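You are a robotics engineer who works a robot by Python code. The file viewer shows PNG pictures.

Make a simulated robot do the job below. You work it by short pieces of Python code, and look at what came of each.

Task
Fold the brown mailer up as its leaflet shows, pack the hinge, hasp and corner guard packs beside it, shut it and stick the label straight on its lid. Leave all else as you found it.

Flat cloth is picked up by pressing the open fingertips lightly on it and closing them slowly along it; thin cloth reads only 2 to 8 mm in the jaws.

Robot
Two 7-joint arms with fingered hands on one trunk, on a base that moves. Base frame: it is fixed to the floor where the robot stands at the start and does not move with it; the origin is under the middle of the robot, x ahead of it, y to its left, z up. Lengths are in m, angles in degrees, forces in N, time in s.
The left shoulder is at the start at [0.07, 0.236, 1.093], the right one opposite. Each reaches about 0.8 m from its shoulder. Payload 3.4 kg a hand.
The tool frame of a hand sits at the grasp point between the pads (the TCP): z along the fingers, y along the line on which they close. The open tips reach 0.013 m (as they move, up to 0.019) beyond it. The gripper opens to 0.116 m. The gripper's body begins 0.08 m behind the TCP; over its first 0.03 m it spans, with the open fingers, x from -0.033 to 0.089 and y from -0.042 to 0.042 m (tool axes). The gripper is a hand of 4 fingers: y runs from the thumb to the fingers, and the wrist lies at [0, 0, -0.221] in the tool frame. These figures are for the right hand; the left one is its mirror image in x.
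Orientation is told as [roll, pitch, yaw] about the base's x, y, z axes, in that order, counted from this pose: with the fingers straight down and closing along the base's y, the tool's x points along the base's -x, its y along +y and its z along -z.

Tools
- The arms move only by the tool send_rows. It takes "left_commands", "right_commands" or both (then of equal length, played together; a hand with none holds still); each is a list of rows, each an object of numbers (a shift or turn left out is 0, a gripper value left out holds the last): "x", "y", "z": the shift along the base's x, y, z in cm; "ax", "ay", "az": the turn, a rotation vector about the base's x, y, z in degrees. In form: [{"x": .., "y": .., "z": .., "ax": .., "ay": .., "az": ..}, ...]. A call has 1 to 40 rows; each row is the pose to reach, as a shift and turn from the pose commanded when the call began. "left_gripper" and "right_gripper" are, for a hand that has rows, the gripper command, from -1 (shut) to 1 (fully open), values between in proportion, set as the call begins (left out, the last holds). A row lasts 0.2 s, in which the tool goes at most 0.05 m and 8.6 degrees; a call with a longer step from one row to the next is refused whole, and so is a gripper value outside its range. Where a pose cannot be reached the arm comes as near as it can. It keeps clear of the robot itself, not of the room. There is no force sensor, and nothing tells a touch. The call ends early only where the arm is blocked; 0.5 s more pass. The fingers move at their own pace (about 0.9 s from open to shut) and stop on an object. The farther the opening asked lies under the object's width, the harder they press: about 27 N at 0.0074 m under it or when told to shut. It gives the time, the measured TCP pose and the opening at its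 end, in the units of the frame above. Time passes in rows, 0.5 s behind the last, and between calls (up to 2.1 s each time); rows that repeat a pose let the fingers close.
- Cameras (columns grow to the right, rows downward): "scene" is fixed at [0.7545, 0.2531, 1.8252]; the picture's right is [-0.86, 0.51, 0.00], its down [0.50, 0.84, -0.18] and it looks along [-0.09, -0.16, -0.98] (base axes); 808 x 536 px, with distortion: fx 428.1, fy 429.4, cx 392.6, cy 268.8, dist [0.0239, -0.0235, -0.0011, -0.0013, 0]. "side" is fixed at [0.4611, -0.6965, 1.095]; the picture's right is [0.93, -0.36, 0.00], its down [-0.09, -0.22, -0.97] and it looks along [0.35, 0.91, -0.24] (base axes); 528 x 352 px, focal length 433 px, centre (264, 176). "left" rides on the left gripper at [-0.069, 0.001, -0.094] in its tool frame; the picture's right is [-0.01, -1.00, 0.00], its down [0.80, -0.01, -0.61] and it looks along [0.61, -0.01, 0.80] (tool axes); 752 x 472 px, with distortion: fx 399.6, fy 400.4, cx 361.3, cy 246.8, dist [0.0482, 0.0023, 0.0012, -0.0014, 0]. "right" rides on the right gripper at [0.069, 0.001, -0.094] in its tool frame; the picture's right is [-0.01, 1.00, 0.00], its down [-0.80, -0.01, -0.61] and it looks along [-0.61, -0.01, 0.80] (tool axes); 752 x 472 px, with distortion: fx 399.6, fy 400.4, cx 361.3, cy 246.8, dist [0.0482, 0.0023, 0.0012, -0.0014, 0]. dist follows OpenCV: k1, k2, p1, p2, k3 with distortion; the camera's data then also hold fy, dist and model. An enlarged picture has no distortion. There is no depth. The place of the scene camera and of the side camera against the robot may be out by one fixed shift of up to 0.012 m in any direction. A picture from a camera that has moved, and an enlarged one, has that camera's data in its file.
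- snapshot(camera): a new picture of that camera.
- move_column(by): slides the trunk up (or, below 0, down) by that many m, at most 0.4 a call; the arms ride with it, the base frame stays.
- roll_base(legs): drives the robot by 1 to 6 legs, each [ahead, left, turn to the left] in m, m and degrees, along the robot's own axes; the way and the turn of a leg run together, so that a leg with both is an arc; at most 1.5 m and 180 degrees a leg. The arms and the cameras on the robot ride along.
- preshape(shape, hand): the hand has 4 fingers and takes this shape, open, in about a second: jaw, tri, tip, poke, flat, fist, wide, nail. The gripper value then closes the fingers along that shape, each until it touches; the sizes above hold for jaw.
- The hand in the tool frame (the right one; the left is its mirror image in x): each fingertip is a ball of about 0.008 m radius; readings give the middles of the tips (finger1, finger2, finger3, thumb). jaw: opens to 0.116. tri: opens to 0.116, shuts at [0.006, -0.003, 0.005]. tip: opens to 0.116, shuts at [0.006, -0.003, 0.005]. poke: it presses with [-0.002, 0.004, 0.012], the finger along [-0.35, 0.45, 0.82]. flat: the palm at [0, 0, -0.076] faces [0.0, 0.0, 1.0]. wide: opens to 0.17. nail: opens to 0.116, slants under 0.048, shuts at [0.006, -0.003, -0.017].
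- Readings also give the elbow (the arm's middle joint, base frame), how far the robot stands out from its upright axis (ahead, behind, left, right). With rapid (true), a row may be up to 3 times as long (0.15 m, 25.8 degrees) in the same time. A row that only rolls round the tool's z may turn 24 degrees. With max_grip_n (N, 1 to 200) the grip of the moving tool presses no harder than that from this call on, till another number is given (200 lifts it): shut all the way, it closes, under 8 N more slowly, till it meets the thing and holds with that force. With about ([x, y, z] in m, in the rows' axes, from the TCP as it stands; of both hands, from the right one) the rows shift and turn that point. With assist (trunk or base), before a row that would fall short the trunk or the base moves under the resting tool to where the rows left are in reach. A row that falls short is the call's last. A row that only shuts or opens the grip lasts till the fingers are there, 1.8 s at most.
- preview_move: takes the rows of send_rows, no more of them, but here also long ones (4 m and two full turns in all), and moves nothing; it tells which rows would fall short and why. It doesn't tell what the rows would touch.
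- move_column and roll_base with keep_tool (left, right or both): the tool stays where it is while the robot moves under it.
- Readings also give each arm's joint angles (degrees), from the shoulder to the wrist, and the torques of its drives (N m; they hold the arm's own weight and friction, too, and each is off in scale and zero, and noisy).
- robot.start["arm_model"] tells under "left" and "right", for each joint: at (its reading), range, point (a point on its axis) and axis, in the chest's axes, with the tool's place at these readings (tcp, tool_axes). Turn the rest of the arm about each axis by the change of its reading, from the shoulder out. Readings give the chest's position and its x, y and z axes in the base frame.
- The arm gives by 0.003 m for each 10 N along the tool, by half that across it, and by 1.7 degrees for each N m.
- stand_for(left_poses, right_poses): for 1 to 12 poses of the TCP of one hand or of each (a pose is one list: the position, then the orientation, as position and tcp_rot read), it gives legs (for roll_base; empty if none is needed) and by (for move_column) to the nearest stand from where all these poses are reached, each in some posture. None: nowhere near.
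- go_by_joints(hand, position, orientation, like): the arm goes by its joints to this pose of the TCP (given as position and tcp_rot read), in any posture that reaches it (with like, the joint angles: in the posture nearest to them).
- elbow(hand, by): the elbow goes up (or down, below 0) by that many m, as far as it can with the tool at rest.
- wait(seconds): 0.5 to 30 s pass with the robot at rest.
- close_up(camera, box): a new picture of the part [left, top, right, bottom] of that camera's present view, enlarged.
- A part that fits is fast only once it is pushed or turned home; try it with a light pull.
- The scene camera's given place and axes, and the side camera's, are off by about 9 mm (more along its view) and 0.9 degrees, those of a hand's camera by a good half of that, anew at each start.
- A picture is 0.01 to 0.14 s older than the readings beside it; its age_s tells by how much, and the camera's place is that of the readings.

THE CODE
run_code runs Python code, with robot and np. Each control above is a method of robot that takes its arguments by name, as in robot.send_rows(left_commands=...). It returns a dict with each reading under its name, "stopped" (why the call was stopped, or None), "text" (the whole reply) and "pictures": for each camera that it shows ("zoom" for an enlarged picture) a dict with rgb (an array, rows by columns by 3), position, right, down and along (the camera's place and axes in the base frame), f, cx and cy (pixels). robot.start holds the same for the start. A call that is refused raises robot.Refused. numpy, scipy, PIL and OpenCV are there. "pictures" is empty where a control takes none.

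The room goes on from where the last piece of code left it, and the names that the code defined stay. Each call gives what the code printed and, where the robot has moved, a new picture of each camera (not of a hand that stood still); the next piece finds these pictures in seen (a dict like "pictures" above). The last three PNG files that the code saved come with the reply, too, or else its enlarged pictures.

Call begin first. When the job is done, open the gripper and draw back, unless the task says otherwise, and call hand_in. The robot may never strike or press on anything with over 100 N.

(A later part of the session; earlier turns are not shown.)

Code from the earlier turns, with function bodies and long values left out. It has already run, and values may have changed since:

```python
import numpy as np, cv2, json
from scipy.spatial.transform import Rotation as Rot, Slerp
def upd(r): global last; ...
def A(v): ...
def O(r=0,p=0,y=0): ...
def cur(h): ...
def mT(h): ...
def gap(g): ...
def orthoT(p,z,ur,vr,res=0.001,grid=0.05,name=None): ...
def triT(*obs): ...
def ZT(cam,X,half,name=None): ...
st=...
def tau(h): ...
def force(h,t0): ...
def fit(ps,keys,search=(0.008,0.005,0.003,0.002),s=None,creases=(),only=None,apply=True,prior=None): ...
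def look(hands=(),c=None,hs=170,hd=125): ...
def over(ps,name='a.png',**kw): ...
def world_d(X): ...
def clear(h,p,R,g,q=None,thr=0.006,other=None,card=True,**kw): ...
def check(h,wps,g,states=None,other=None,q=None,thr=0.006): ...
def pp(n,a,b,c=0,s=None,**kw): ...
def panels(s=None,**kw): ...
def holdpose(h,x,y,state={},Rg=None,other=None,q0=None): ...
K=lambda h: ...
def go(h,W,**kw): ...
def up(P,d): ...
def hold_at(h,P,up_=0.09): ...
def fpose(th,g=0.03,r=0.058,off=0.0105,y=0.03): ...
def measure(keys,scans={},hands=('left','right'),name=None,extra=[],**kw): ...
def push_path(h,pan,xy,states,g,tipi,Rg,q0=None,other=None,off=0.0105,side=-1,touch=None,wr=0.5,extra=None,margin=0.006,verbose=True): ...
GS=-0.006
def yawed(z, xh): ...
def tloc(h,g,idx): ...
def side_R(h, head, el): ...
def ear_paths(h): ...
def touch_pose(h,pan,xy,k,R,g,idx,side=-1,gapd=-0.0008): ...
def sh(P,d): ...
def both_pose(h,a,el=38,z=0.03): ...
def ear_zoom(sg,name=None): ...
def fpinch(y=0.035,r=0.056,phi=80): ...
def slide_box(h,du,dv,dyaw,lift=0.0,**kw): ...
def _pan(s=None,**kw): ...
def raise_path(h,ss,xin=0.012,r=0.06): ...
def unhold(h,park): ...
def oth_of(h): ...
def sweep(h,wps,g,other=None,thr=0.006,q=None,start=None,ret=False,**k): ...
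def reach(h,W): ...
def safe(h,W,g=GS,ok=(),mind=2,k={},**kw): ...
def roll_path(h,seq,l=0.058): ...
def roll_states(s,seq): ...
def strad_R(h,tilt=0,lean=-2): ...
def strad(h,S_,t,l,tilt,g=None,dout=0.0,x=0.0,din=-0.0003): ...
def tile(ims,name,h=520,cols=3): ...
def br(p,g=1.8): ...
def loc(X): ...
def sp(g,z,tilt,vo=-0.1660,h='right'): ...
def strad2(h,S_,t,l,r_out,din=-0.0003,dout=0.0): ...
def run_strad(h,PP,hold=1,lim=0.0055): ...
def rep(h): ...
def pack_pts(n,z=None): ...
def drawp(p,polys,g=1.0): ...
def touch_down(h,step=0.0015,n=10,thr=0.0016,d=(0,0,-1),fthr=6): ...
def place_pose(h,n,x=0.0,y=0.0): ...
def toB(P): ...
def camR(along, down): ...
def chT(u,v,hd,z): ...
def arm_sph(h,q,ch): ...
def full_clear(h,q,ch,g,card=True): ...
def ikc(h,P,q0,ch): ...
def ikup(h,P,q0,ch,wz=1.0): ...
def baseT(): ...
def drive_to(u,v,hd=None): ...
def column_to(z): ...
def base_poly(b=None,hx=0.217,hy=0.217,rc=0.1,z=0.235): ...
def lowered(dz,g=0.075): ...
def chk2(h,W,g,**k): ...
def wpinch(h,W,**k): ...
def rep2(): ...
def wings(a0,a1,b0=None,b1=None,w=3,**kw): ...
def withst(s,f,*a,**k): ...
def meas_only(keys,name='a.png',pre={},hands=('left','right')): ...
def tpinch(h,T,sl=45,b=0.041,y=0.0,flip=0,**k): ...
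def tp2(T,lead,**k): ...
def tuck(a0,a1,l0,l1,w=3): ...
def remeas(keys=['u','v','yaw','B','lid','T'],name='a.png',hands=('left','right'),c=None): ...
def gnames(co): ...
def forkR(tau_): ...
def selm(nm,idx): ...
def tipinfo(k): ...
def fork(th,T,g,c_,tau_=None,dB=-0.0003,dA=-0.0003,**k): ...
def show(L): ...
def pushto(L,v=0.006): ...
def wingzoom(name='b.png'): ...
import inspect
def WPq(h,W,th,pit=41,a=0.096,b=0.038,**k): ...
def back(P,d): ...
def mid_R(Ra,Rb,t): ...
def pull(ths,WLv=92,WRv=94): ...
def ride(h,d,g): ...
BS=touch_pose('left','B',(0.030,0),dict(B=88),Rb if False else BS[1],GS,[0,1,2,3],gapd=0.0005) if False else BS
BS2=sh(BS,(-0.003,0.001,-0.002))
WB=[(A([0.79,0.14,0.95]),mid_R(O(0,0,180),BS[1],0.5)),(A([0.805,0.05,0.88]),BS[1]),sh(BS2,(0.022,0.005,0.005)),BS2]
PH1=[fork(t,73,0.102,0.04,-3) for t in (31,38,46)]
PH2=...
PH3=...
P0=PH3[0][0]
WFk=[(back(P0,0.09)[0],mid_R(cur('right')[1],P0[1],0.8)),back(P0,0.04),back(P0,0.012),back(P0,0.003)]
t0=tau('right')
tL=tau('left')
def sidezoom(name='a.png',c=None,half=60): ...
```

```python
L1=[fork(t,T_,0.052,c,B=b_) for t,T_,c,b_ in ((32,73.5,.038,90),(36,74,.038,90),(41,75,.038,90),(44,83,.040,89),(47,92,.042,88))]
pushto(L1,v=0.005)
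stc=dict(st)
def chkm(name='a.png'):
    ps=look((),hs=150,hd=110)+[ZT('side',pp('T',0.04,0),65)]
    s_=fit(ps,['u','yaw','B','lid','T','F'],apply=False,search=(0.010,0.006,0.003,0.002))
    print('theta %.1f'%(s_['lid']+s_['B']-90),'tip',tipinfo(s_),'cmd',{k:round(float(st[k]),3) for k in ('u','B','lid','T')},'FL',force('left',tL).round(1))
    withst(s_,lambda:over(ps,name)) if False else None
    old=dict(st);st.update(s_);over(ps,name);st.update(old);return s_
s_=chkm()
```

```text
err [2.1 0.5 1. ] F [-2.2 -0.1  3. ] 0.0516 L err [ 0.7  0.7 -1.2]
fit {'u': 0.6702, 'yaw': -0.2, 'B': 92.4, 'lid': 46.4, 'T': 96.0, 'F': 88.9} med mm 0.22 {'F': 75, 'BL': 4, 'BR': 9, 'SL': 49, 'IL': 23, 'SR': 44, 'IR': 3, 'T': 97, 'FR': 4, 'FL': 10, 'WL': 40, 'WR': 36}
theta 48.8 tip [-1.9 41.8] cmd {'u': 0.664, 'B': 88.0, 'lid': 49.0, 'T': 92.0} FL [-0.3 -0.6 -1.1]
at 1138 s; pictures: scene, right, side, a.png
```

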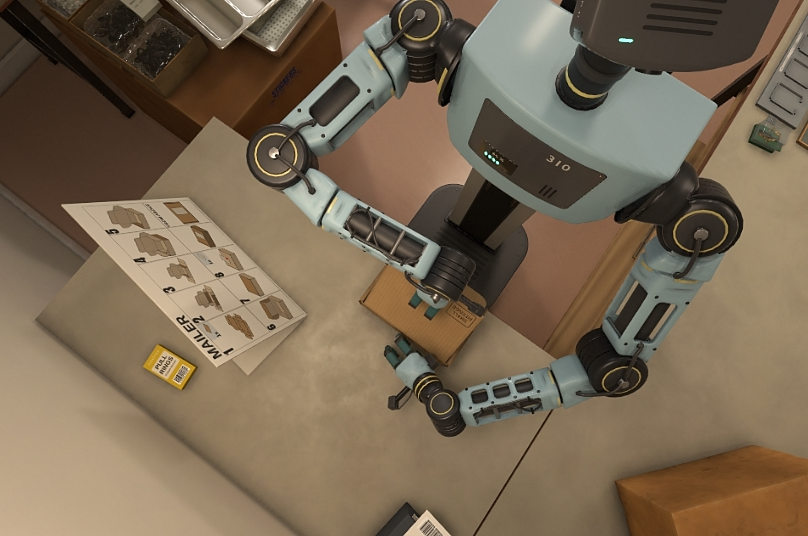

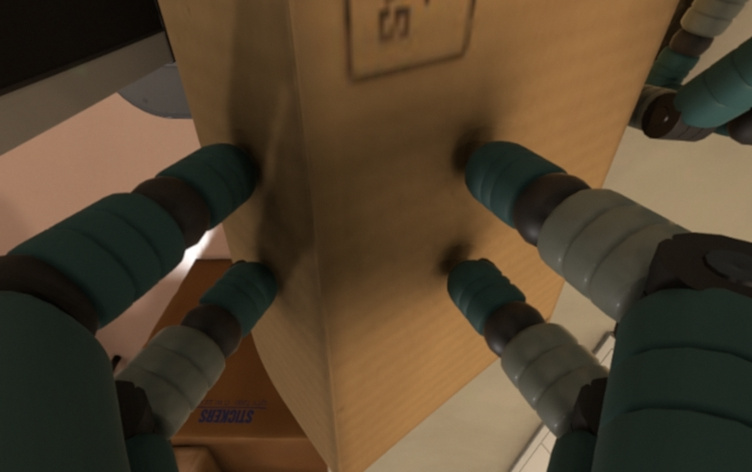

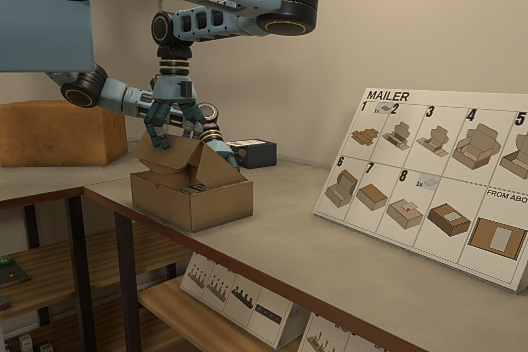

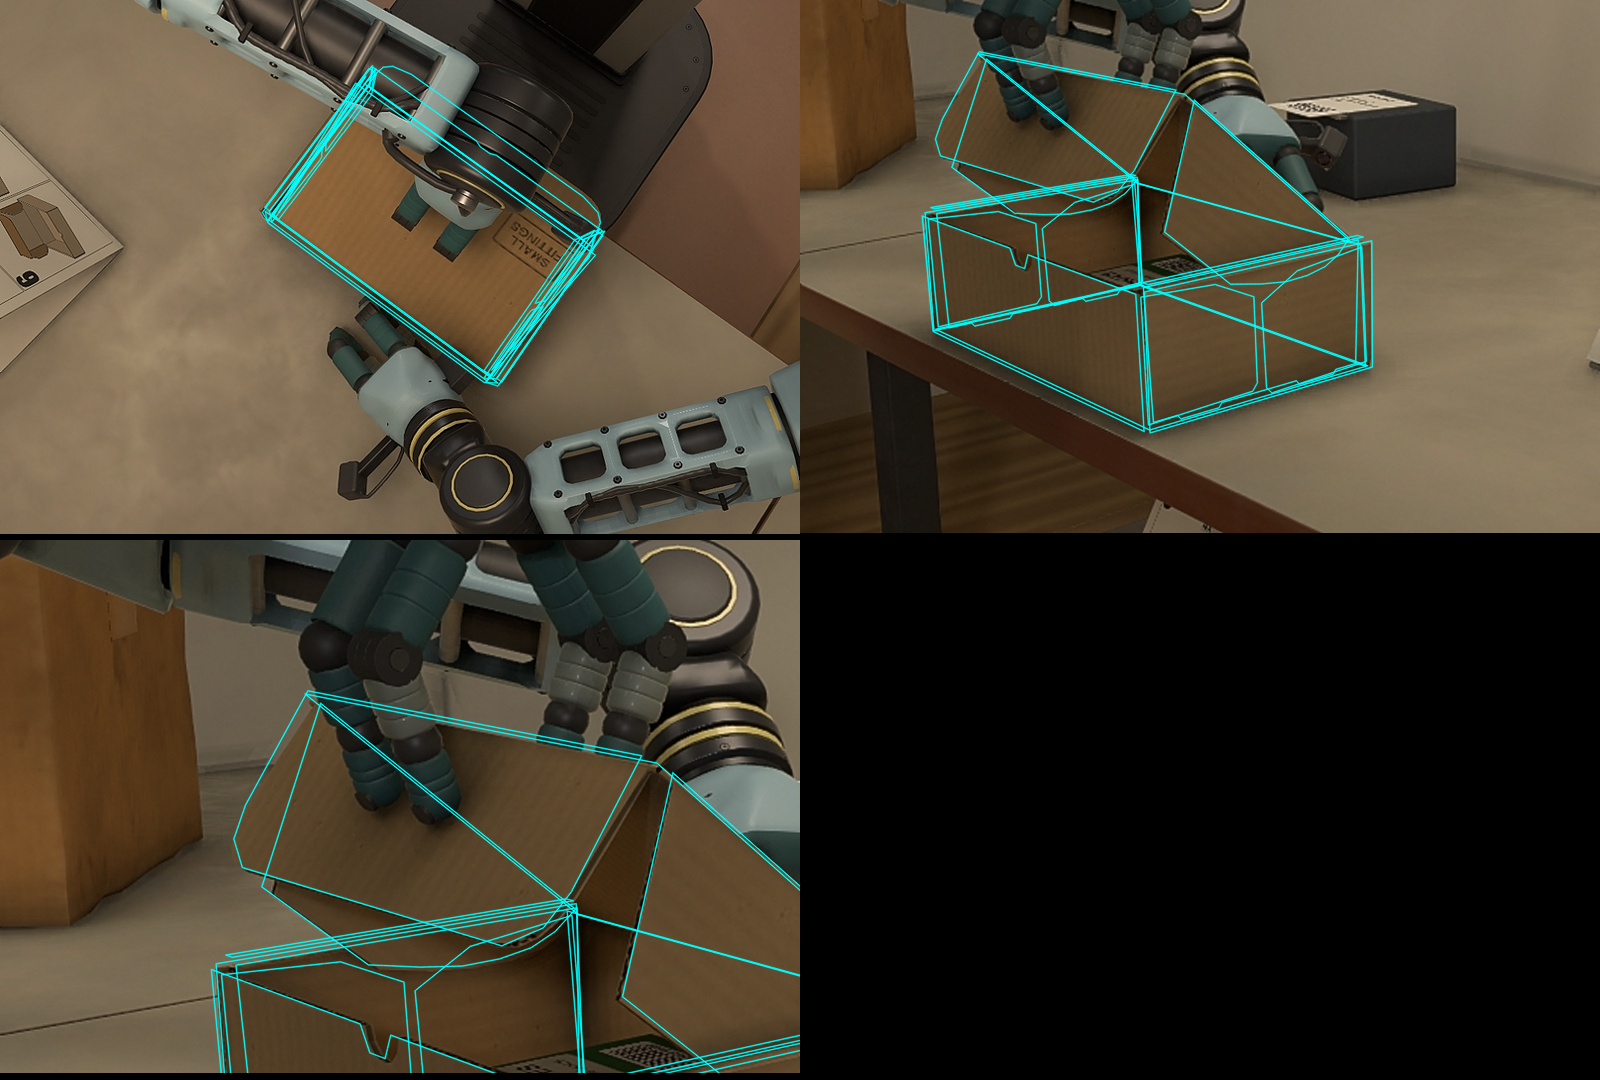

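```python
st.update(s_);print(cur('right')[0].round(4),mT('right')[0].round(4))
print(clear('right',*mT('right'),0.052,None,0.01),clear('left',*mT('left'),GS,None,0.01))
for c in (0.042,0.045,0.048): 
    x=fork(48.8,96,0.052,c);print(c,x[0][0].round(4),round(x[3],1),x[4])
L2=[fork(t,T_,0.052,c,B=b_) for t,T_,c,b_ in ((50.5,102,.047,92),(53,108,.049,91.5),(56,110,.050,91),(60,110,.050,91),(64,110,.050,91),(68,108,.050,91),(70,104,.049,91))]
show(L2)
```

```text
[ 0.6378 -0.0346  0.9596] [ 0.6398 -0.0341  0.9606]
['nail1-lid:4', 'tip3-T:2'] ['tip1-B:-0', 'prox2-lid:9']
0.042 [ 0.6349 -0.0347  0.9539] 3.1 (np.float64(-0.000287625441193224), np.float64(0.036186320460836134))
0.045 [ 0.6379 -0.0347  0.9549] -1.2 (np.float64(-0.000316302782047171), np.float64(0.031770706868277834))
0.048 [ 0.6413 -0.0347  0.9565] -6.3 (np.float64(-0.00024965665344849064), np.float64(0.026164689839362643))
50 102 [ 0.637 -0.035  0.949] tilt 2.7 dB -0.3 b 33 tip-F [ 3.6 33.5] [ 81  19 -98 118  74 -85 101] ['nail0-lid:-1', 'tip2-T:-0']
53 108 [ 0.636 -0.035  0.941] tilt 8.5 dB -0.3 b 37 tip-F [ 9.5 24.3] [  81   17 -101  121   67  -85  107] ['tip0-lid:-1', 'tip2-T:-1']
56 110 [ 0.634 -0.035  0.934] tilt 12.1 dB -0.3 b 37 tip-F [11.4 16.1] [  81   16 -104  123   62  -86  110] ['tip0-lid:-1', 'tip3-T:-0']
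60 110 [ 0.63  -0.035  0.926] tilt 16.2 dB -0.3 b 37 tip-F [10.6  6.2] [  80   15 -107  125   56  -87  115] ['tip0-lid:-1', 'tip2-T:-1']
64 110 [ 0.627 -0.035  0.918] tilt 20.2 dB -0.3 b 37 tip-F [10.4 -3.7] [  80   13 -110  126   51  -88  119] ['tip0-lid:-1', 'tip2-T:-1']
68 108 [ 0.623 -0.035  0.912] tilt 21.7 dB -0.3 b 35 tip-F [  8.6 -13.4] [  79   12 -111  126   48  -89  121] ['nail3-F:7', 'nail0-lid:-1', 'tip2-T:-1']
70 104 [ 0.621 -0.035  0.91 ] tilt 20.7 dB -0.3 b 32 tip-F [  4.4 -18. ] [  79   12 -111  126   49  -88  120] ['nail3-F:5', 'nail0-lid:-1', 'tip2-T:-0']
at 1138 s; pictures: none, as the robot has not moved
```

```python
pushto(L2[:3],v=0.005)
s_=chkm()
```

```text
err [0.9 0.2 0.1] F [-5.2 -1.2  5.3] 0.0517 L err [ 1.2  0.3 -1.3]
fit {'u': 0.6727, 'yaw': -0.2, 'B': 91.5, 'lid': 59.0, 'T': 109.9, 'F': 89.4} med mm 0.24 {'F': 109, 'BL': 6, 'BR': 8, 'SL': 53, 'IL': 15, 'SR': 49, 'IR': 5, 'FR': 7, 'FL': 3, 'WL': 16, 'WR': 19, 'T': 99}
theta 60.6 tip [9.1 4.8] cmd {'u': 0.67, 'B': 91.0, 'lid': 55.0, 'T': 110.0} FL [ 2.2 -0.4  0. ]
at 1140 s; pictures: scene, right, side, a.png
```

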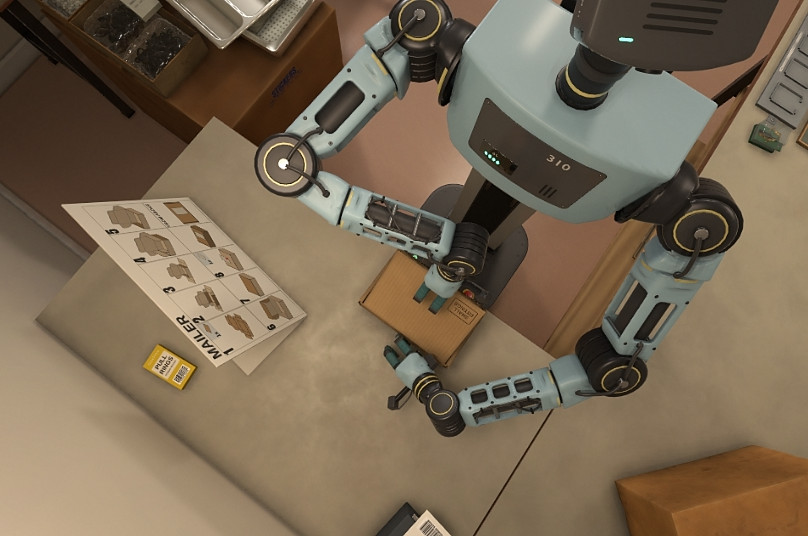

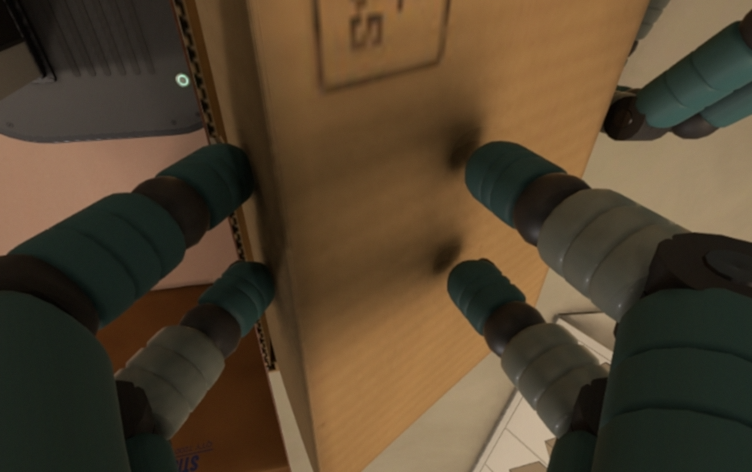

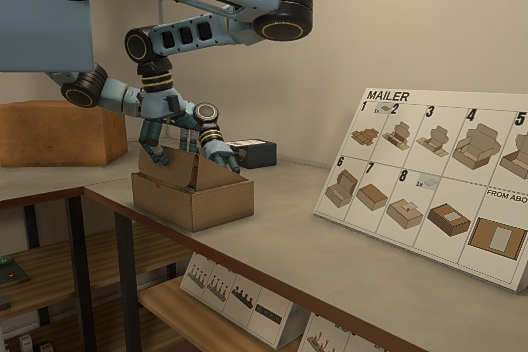

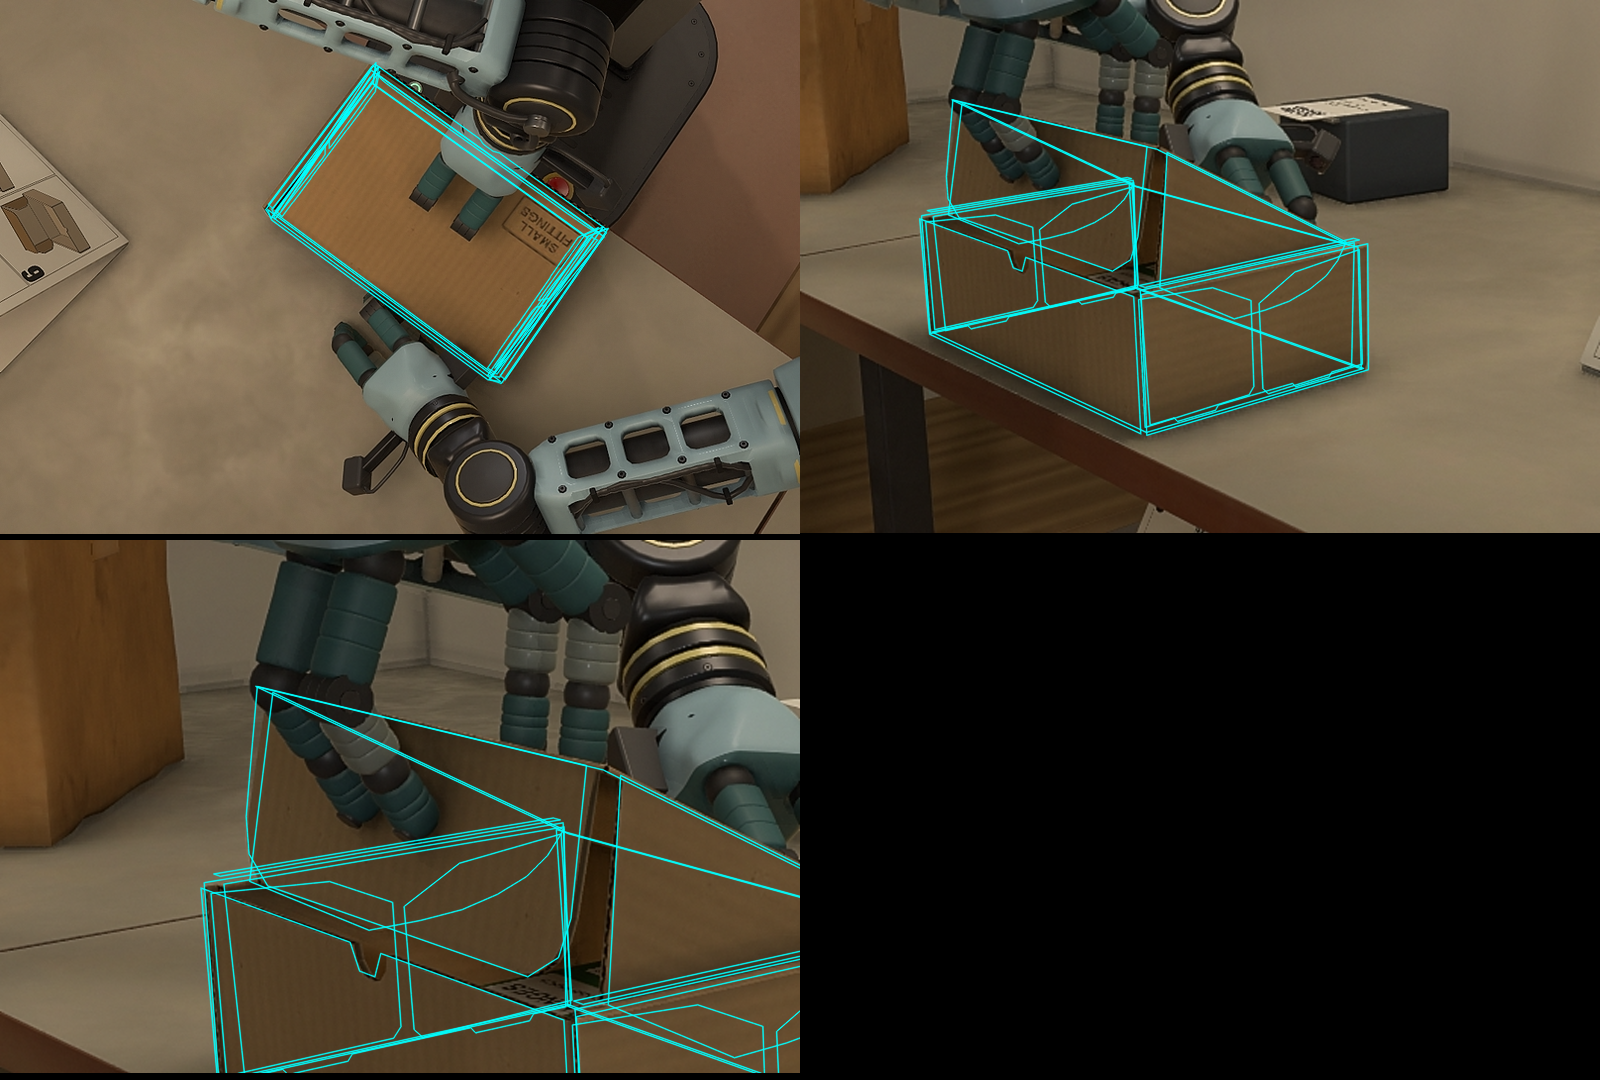

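```python
st.update(s_)
Mh=panels()['lid'][0];hp=Mh[:3,3].copy();hv=Mh[:3,1].copy();print(hp,hv)
def rotabout(P,p0,axv,deg):
    Rr=Rot.from_rotvec(A(axv)*np.radians(deg)).as_matrix();return (p0+Rr@(P[0]-p0),Rr@P[1])
Pc=cur('right');lid0=st['lid']
print(clear('right',*Pc,0.052,None,0.015))
for d in (3,6,9,11):
    P=rotabout(Pc,hp,hv,-d);print(d,P[0].round(3),tipinfo(dict(lid=lid0+d)),clear('right',*P,0.052,None,0.012,lid=lid0+d))
go('right',[rotabout(Pc,hp,hv,-d) for d in (3,6,9)],v=0.005,w=2.5,hold=1,quiet=True);st['lid']=lid0+9;rep('right')
s_=chkm()
```

```text
[ 0.7469 -0.0351  0.8733] [0.0041 1.     0.    ]
['nail0-lid:6', 'tip2-T:-0']
3 [ 0.631 -0.035  0.928] [ 9.  -2.6] ['nail0-lid:6', 'tip2-T:-0']
6 [ 0.628 -0.035  0.922] [  9.4 -10.1] ['nail0-lid:6', 'tip2-T:-0']
9 [ 0.626 -0.035  0.916] [ 10.  -17.5] ['nail3-F:11', 'nail0-lid:6', 'tip2-T:-0']
11 [ 0.625 -0.035  0.912] [ 10.7 -22.4] ['nail3-F:6', 'nail0-lid:6', 'tip2-T:-0']
gap 0.0514 err [1.6 0.6 1.4] F [-3.5 -0.9  3.6] tips v [-0.0156 -0.0528 -0.0537 -0.0167] z [0.9259 0.9257 0.9007 0.8999]
fit {'u': 0.6728, 'yaw': -0.2, 'B': 92.5, 'lid': 63.7, 'T': 113.6, 'F': 89.1} med mm 0.20 {'F': 91, 'BL': 4, 'BR': 8, 'SL': 46, 'IL': 9, 'SR': 57, 'IR': 3, 'FR': 7, 'WL': 8, 'WR': 21, 'T': 34}
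theta 66.2 tip [12.7 -9.5] cmd {'u': 0.673, 'B': 91.536, 'lid': 68.025, 'T': 109.945} FL [ 1.8 -0.2  0.2]
at 1142 s; pictures: scene, right, side, a.png
```

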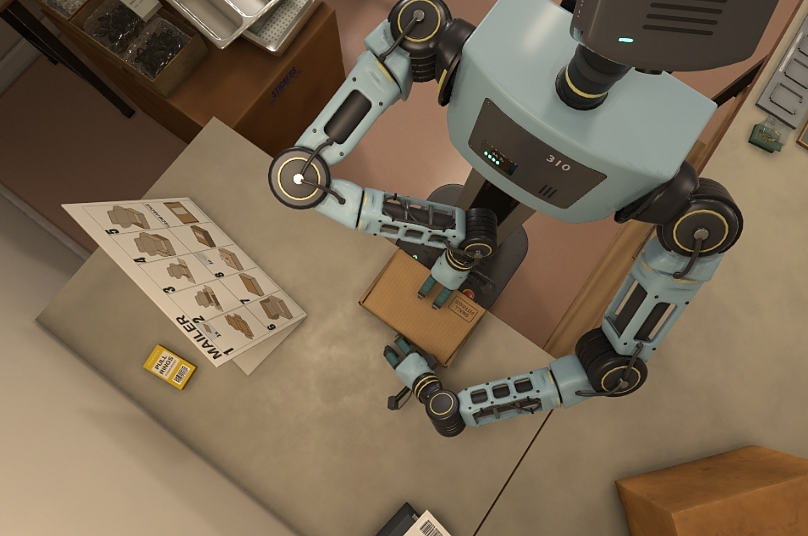

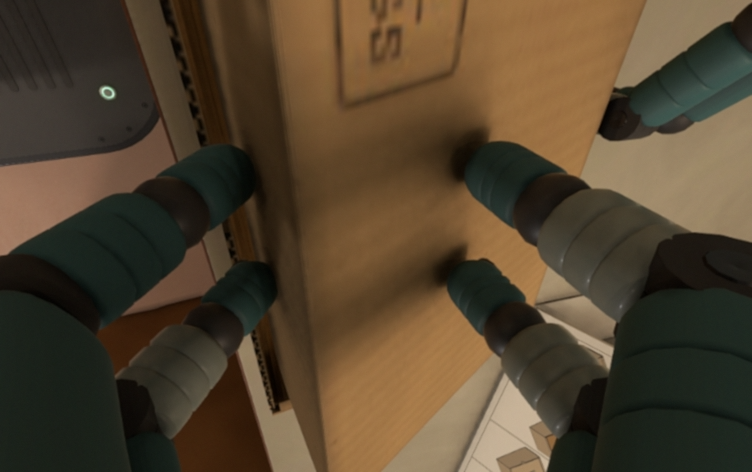

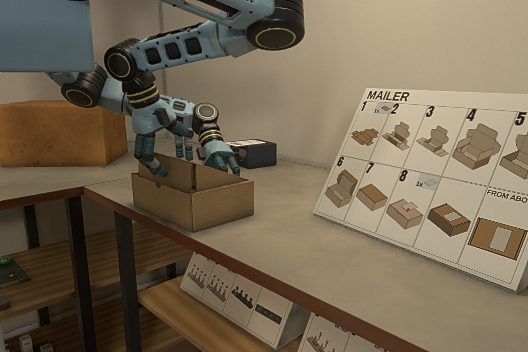

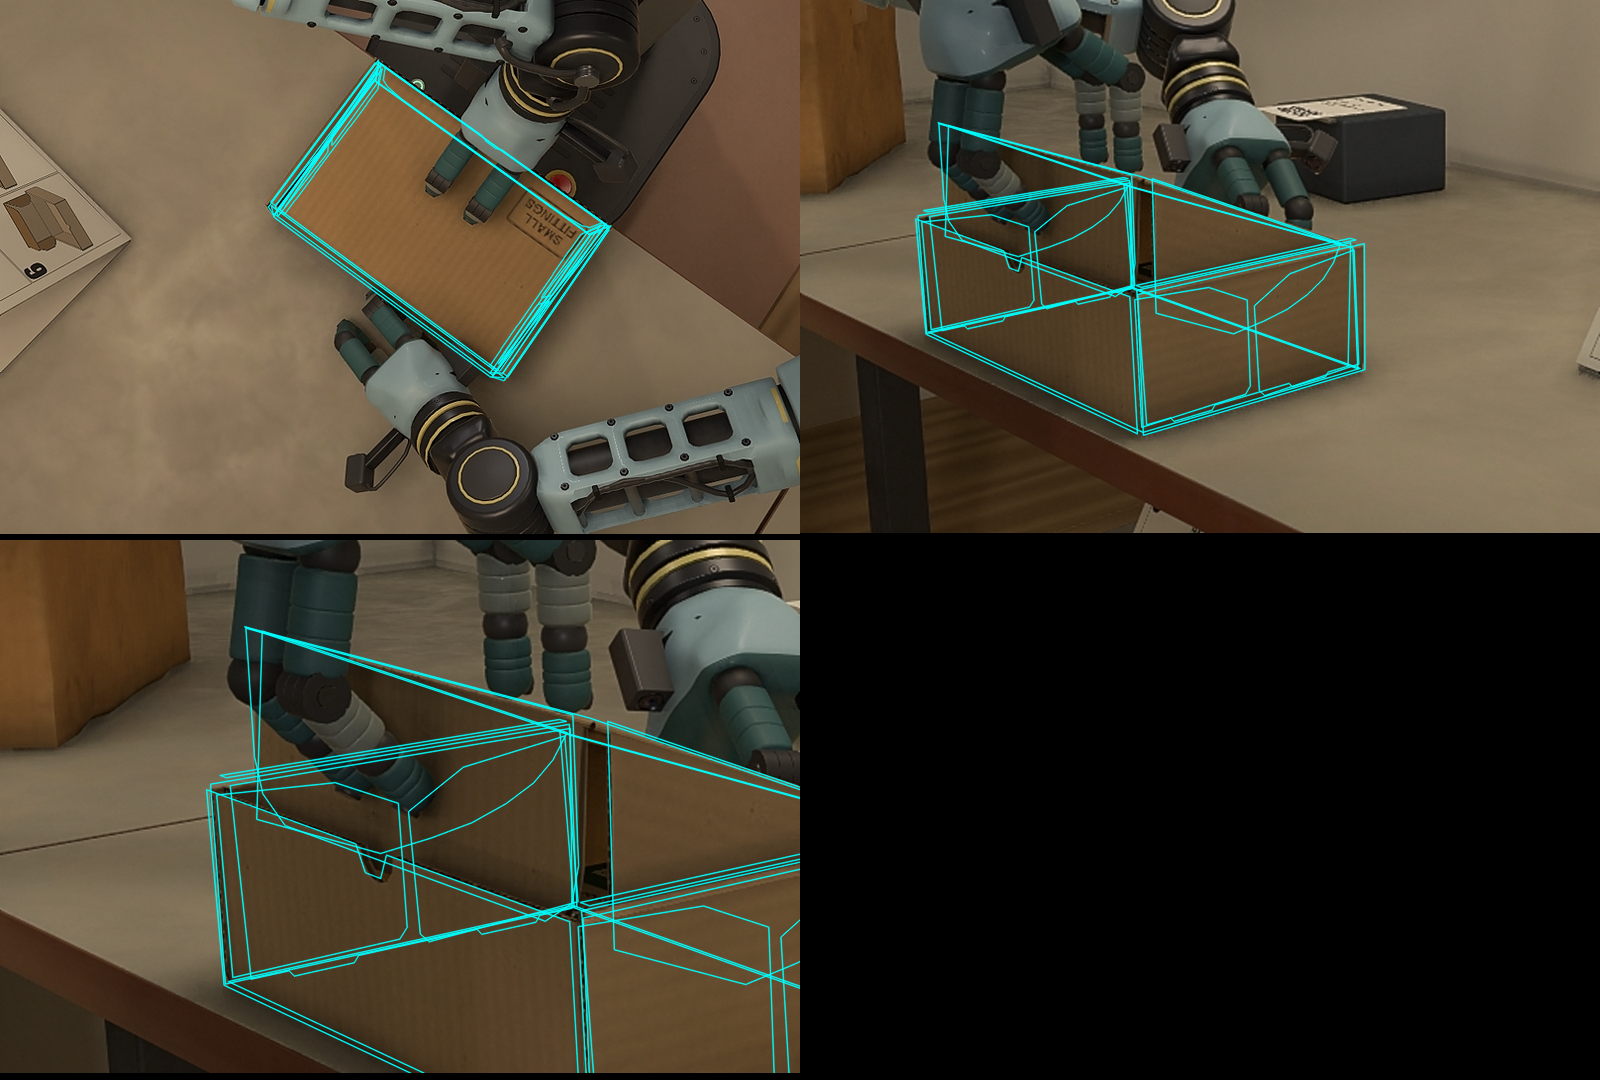

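```python
st.update(s_)
print(clear('right',*mT('right'),0.052,None,0.02))
Mh=panels()['lid'][0];hp=Mh[:3,3].copy();hv=Mh[:3,1].copy()
Pc=cur('right');lid0=st['lid'];Ac=Pc[0]+Pc[1]@tloc('right',0.052,[0,1]);print('A local',((Ac-hp)@Mh[:3,:3]).round(4),'tilt',np.degrees(np.arctan2(Pc[1][0,2],-Pc[1][2,2])).round(1))
def poseA(d,dt):
    P=rotabout(Pc,Ac,hv,dt);return rotabout(P,hp,hv,-d)
SQ=[(2,5),(4,12),(6,20),(8,28)]
for d,dt in SQ:
    P=poseA(d,dt);print(d,dt,P[0].round(3),'tilt',np.degrees(np.arctan2(P[1][0,2],-P[1][2,2])).round(1),clear('right',*P,0.052,None,0.02,lid=lid0+d,T=101))
go('right',[poseA(*x) for x in SQ],v=0.005,w=3,hold=1,quiet=True);st.update(lid=lid0+8,T=100);rep('right')
s_=chkm()
```

```text
['nail2-F:13', 'tip1-lid:3', 'tip2-T:0']
A local [ 0.0991 -0.     -0.0111] tilt 21.1
2 5 [ 0.624 -0.035  0.915] tilt 18.1 ['nail3-F:11', 'nail1-lid:0', 'tip3-T:-3']
4 12 [ 0.622 -0.035  0.914] tilt 13.1 ['nail3-F:14', 'nail1-lid:-1', 'tip3-T:1']
6 20 [ 0.62  -0.035  0.915] tilt 7.1 ['nail3-F:19', 'nail0-lid:-2', 'tip3-T:4']
8 28 [ 0.619 -0.035  0.915] tilt 1.1 ['nail0-lid:-3', 'tip3-T:5']
gap 0.0522 err [2.1 0.6 1.2] F [ 2.4 -0.7  6.3] tips v [-0.0153 -0.0528 -0.0533 -0.0157] z [0.9122 0.9124 0.9099 0.9116]
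fit {'u': 0.6719, 'yaw': -0.2, 'B': 86.8, 'lid': 87.0, 'T': 93.7, 'F': 89.0} med mm 0.17 {'F': 98, 'FR': 14, 'FL': 7, 'BL': 7, 'BR': 9, 'SL': 50, 'IL': 13, 'SR': 49, 'IR': 3, 'WR': 6, 'T': 16}
theta 83.9 tip [  5.7 -53.5] cmd {'u': 0.673, 'B': 92.5, 'lid': 71.734, 'T': 100.0} FL [ 0.2 -0.  -0.1]
at 1144 s; pictures: scene, right, side, a.png
```

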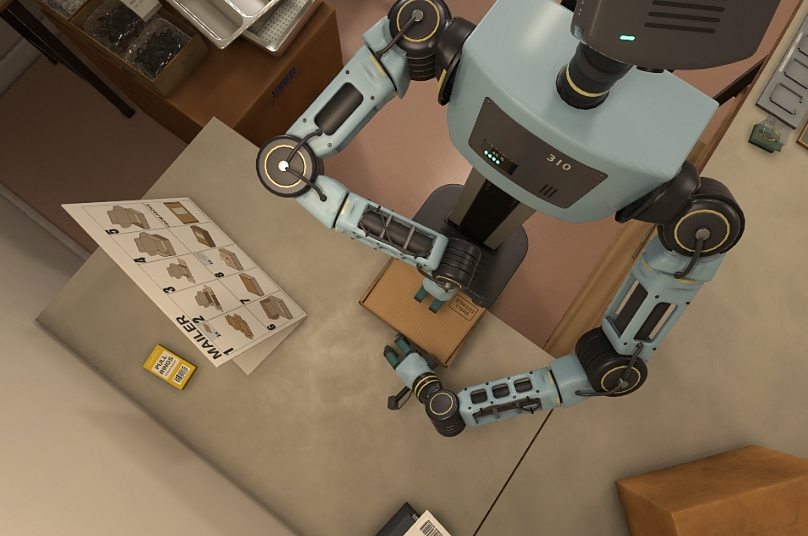

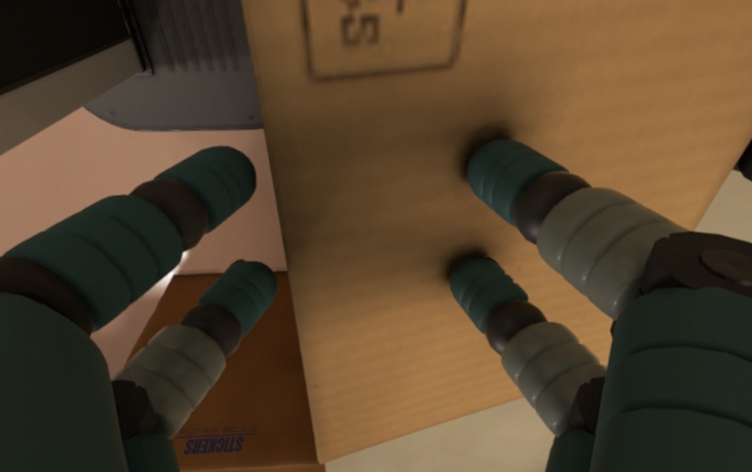

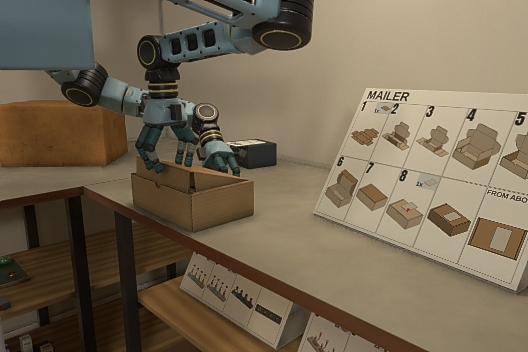

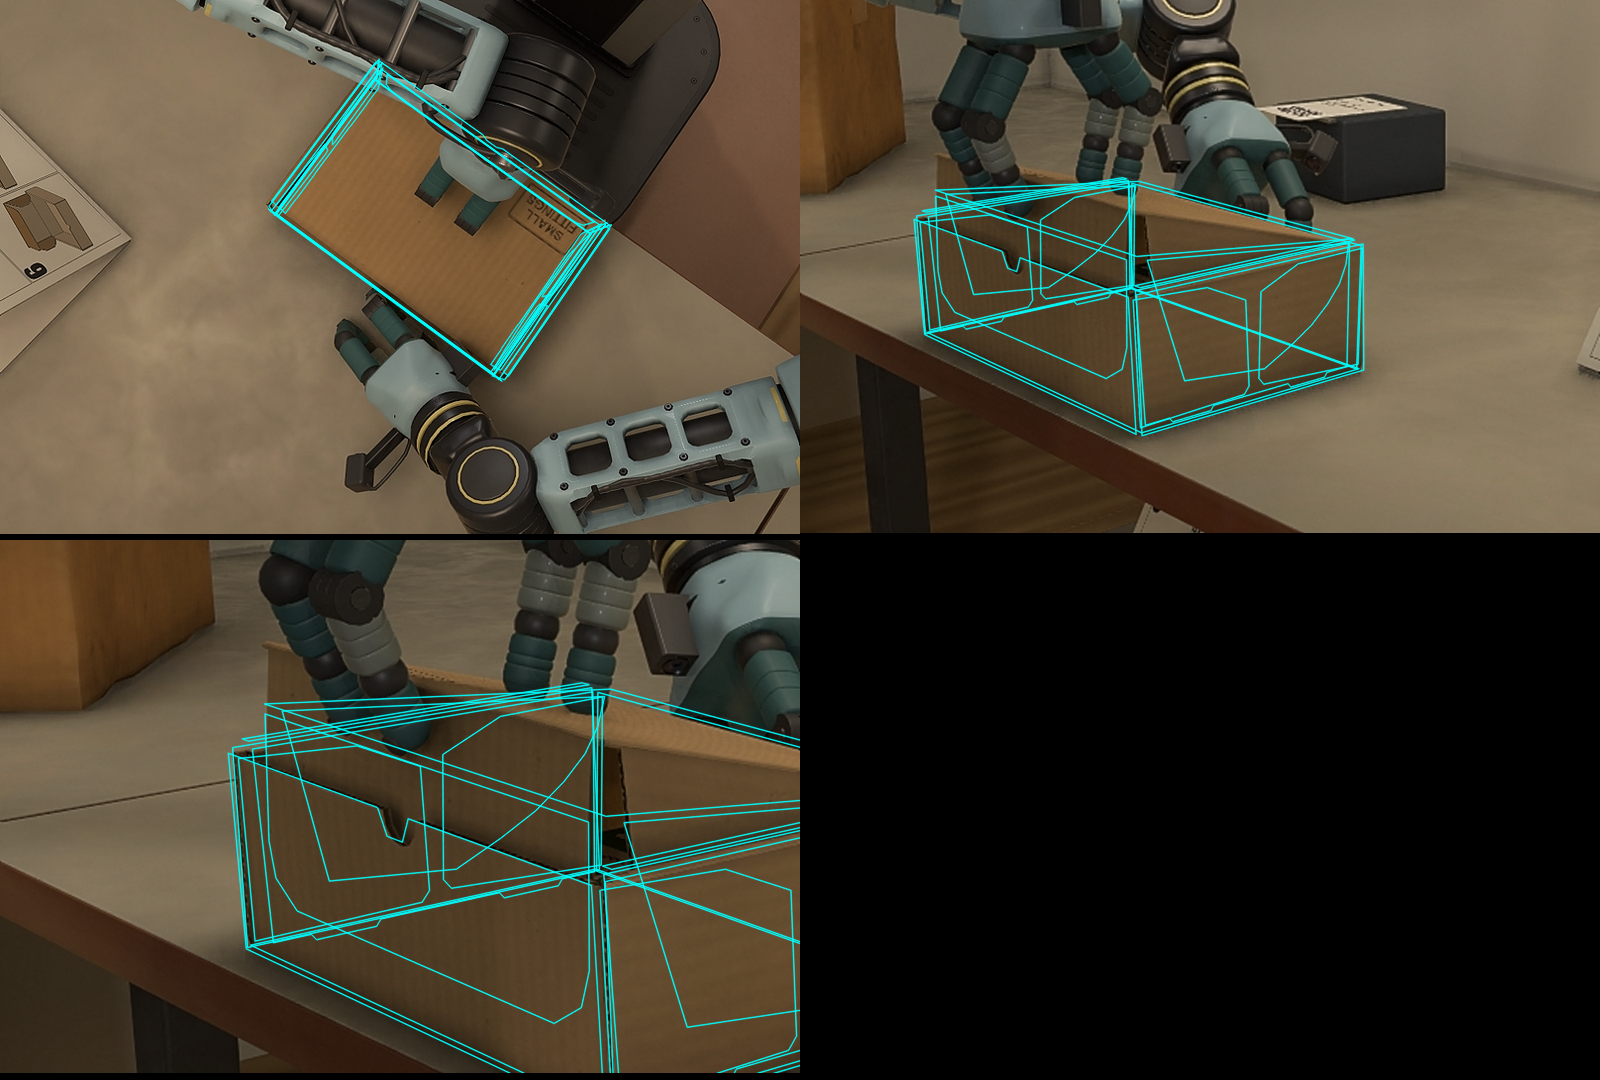

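```python
for d in (11,14,17,20):
    go('right',[poseA(d,20+d+1)],v=0.004,w=3,quiet=True);rep('right')
    if np.linalg.norm(force('right',t0))>20: break
st.update(lid=lid0+d,T=94)
sidezoom(c=pp('lid',0.1,0),half=75)
```

```text
gap 0.0514 err [3.2 1.7 1.1] F [ 0.9 -0.2  5.6] tips v [-0.0141 -0.0515 -0.0524 -0.0148] z [0.9073 0.9072 0.9061 0.9077]
gap 0.0524 err [2.2 0.2 1.4] F [ 1.6 -0.8  4.5] tips v [-0.0156 -0.0537 -0.0537 -0.0161] z [0.9036 0.9026 0.9015 0.903 ]
gap 0.0521 err [2.5 0.  0.7] F [ 1.9 -0.4  5.2] tips v [-0.0158 -0.0529 -0.0539 -0.0163] z [0.8979 0.8977 0.8958 0.8973]
gap 0.0521 err [1.4 0.5 0.1] F [ 1.5 -0.8  5.3] tips v [-0.0154 -0.053  -0.0534 -0.0158] z [0.8927 0.8916 0.89   0.8915]
at 1148 s; pictures: scene, right, side, a.png
```

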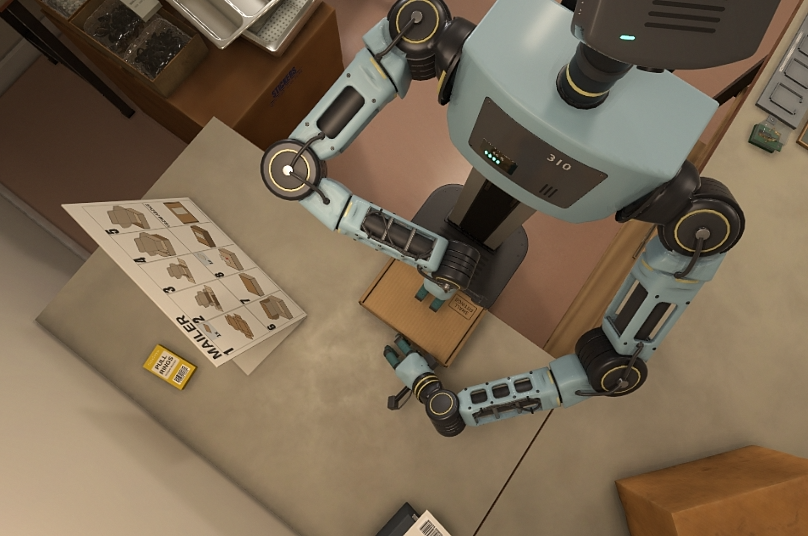

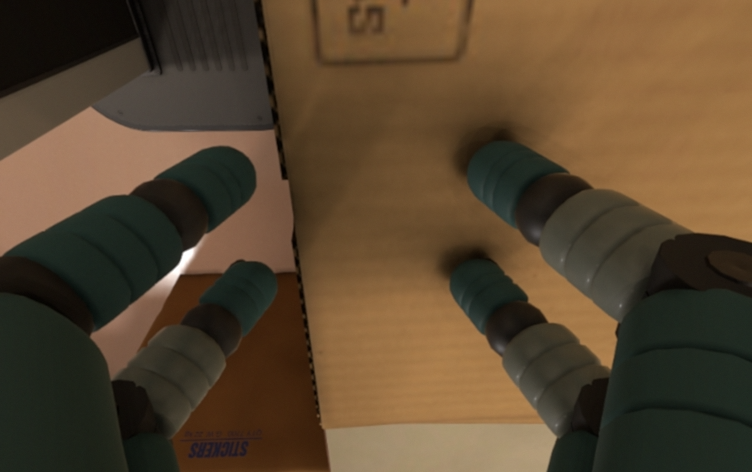

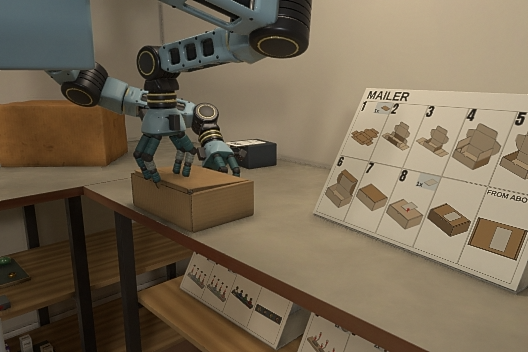

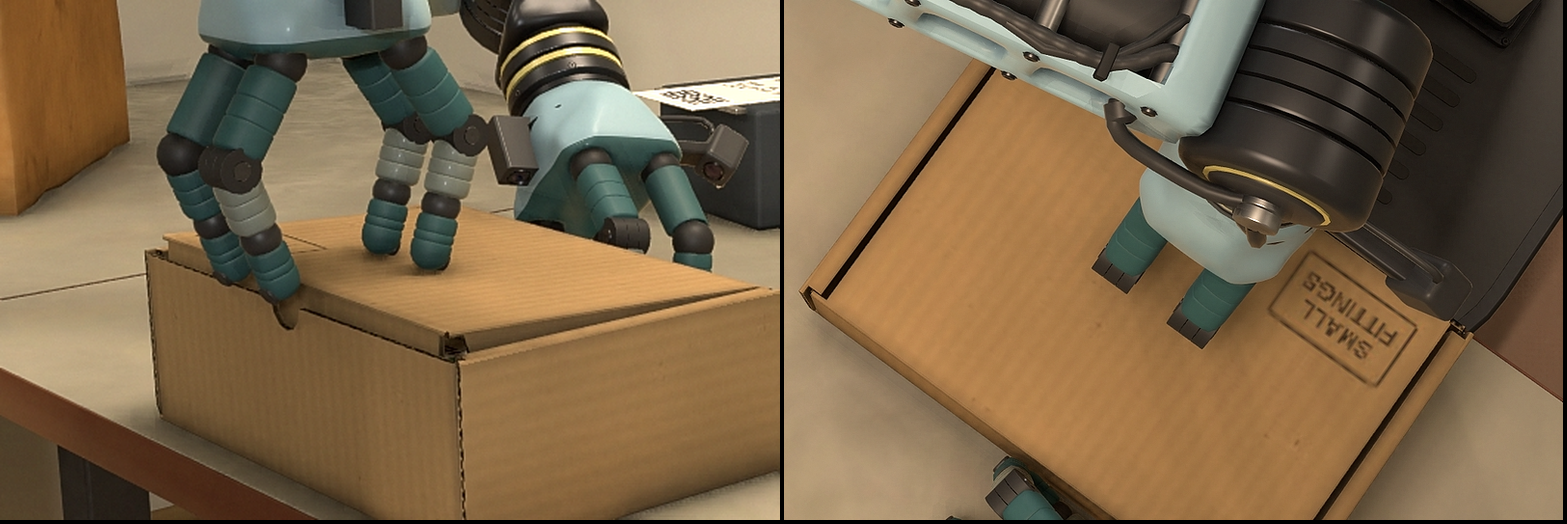

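```python
go('right',[poseA(21,46)],v=0.004,w=3,quiet=True);rep('right')
touch_down('right',step=0.0013,n=8,thr=0.002,fthr=6)
rep('right')
sidezoom(c=pp('lid',0.1,0),half=75)
```

```text
gap 0.0528 err [ 1.   0.4 -0.1] F [ 1.8 -0.2  4.4] tips v [-0.0154 -0.0529 -0.0536 -0.016 ] z [0.8907 0.8889 0.893  0.8945]
  z 0.8957 lag 0.6 F 0.7
  z 0.8948 lag 1.0 F -0.7
  z 0.8932 lag 0.7 F -0.5
  z 0.8922 lag 1.0 F 0.9
  z 0.8918 lag 1.9 F 1.1
  z 0.8915 lag 2.9 F 5.7
gap 0.0518 err [1.  0.6 2.8] F [ 1.9 -0.7 10. ] tips v [-0.0152 -0.0537 -0.0533 -0.0158] z [0.884  0.8837 0.8879 0.8896]
at 1153 s; pictures: scene, right, side, a.png
```

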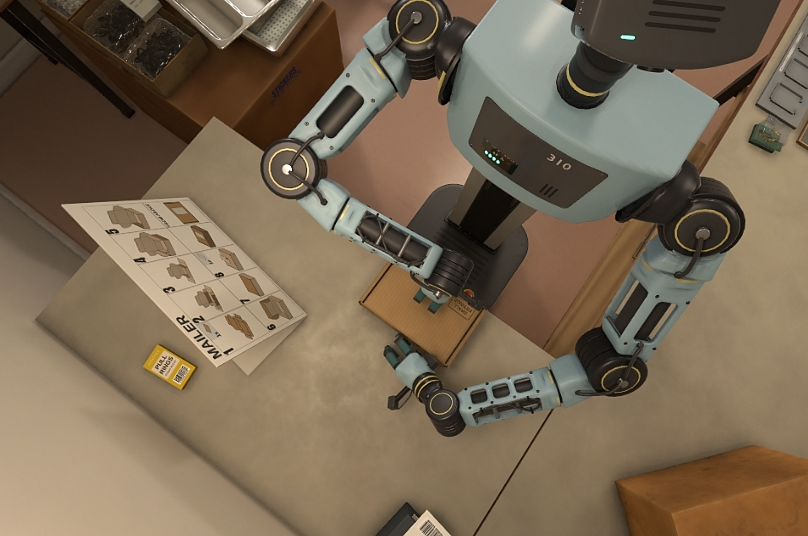

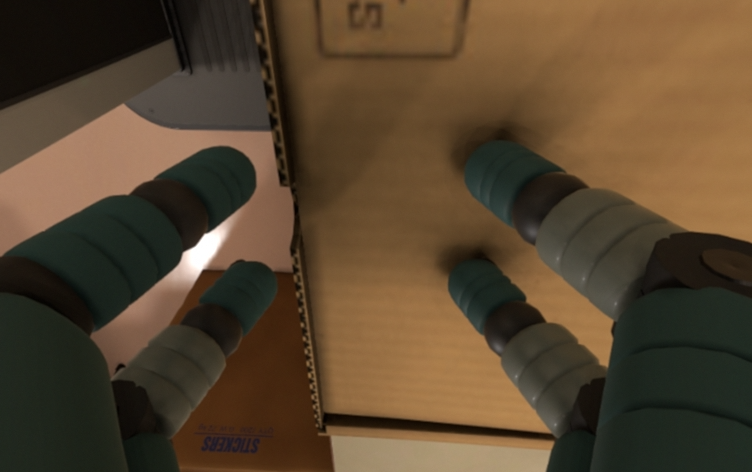

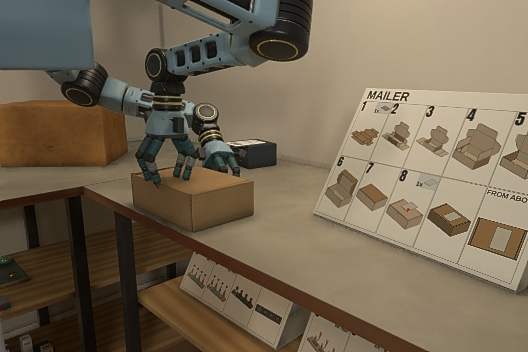

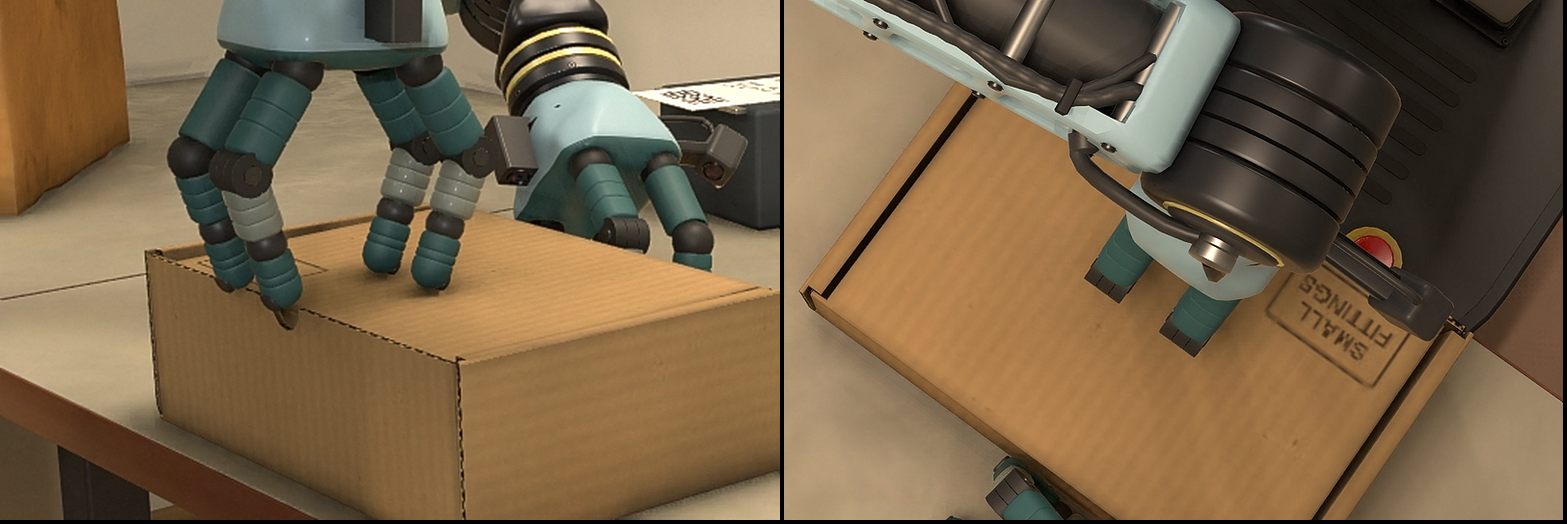

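```python
st.update(lid=90,T=90,B=91.5,WL=89,WR=89)
safe('left',[WB[2],WB[1],(A([0.80,0.14,0.96]),mid_R(O(0,0,180),BS[1],0.5))],g=GS,ok=('B','lid'),v=0.02)
upd(robot.wait(seconds=30));upd(robot.wait(seconds=30));rep('right')
cD=A([1.08,0.235,0.87])
pa_=ZT('scene',cD,60);pb_=ZT('side',cD,45)
tile([br(pa_,1.3),br(pb_,1.4)],'a.png',h=520,cols=2)
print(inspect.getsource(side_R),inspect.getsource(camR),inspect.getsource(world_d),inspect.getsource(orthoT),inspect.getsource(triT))
```

```text
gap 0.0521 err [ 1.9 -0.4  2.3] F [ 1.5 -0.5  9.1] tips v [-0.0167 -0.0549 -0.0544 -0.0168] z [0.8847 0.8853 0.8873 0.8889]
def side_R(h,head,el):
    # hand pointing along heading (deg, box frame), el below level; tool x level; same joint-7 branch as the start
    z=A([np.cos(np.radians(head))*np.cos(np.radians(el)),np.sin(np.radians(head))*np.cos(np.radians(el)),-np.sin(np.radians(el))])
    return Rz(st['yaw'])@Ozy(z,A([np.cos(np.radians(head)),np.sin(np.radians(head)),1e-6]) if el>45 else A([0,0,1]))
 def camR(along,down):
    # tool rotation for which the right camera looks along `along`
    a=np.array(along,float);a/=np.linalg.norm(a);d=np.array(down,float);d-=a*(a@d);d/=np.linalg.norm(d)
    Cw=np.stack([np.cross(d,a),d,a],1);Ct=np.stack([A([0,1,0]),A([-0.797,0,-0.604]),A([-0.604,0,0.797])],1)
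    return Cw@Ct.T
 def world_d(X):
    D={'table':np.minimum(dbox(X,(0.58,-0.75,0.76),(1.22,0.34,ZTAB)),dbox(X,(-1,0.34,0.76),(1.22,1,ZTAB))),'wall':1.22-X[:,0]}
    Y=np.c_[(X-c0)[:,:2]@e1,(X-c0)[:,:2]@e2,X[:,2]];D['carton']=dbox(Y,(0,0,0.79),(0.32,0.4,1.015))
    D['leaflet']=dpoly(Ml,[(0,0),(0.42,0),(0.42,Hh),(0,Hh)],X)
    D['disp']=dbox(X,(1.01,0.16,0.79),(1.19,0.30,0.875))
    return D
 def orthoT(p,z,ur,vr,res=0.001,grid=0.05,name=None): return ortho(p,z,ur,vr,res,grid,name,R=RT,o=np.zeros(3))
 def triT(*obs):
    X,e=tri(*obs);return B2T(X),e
at 1218 s; pictures: scene, left, side, a.png
```

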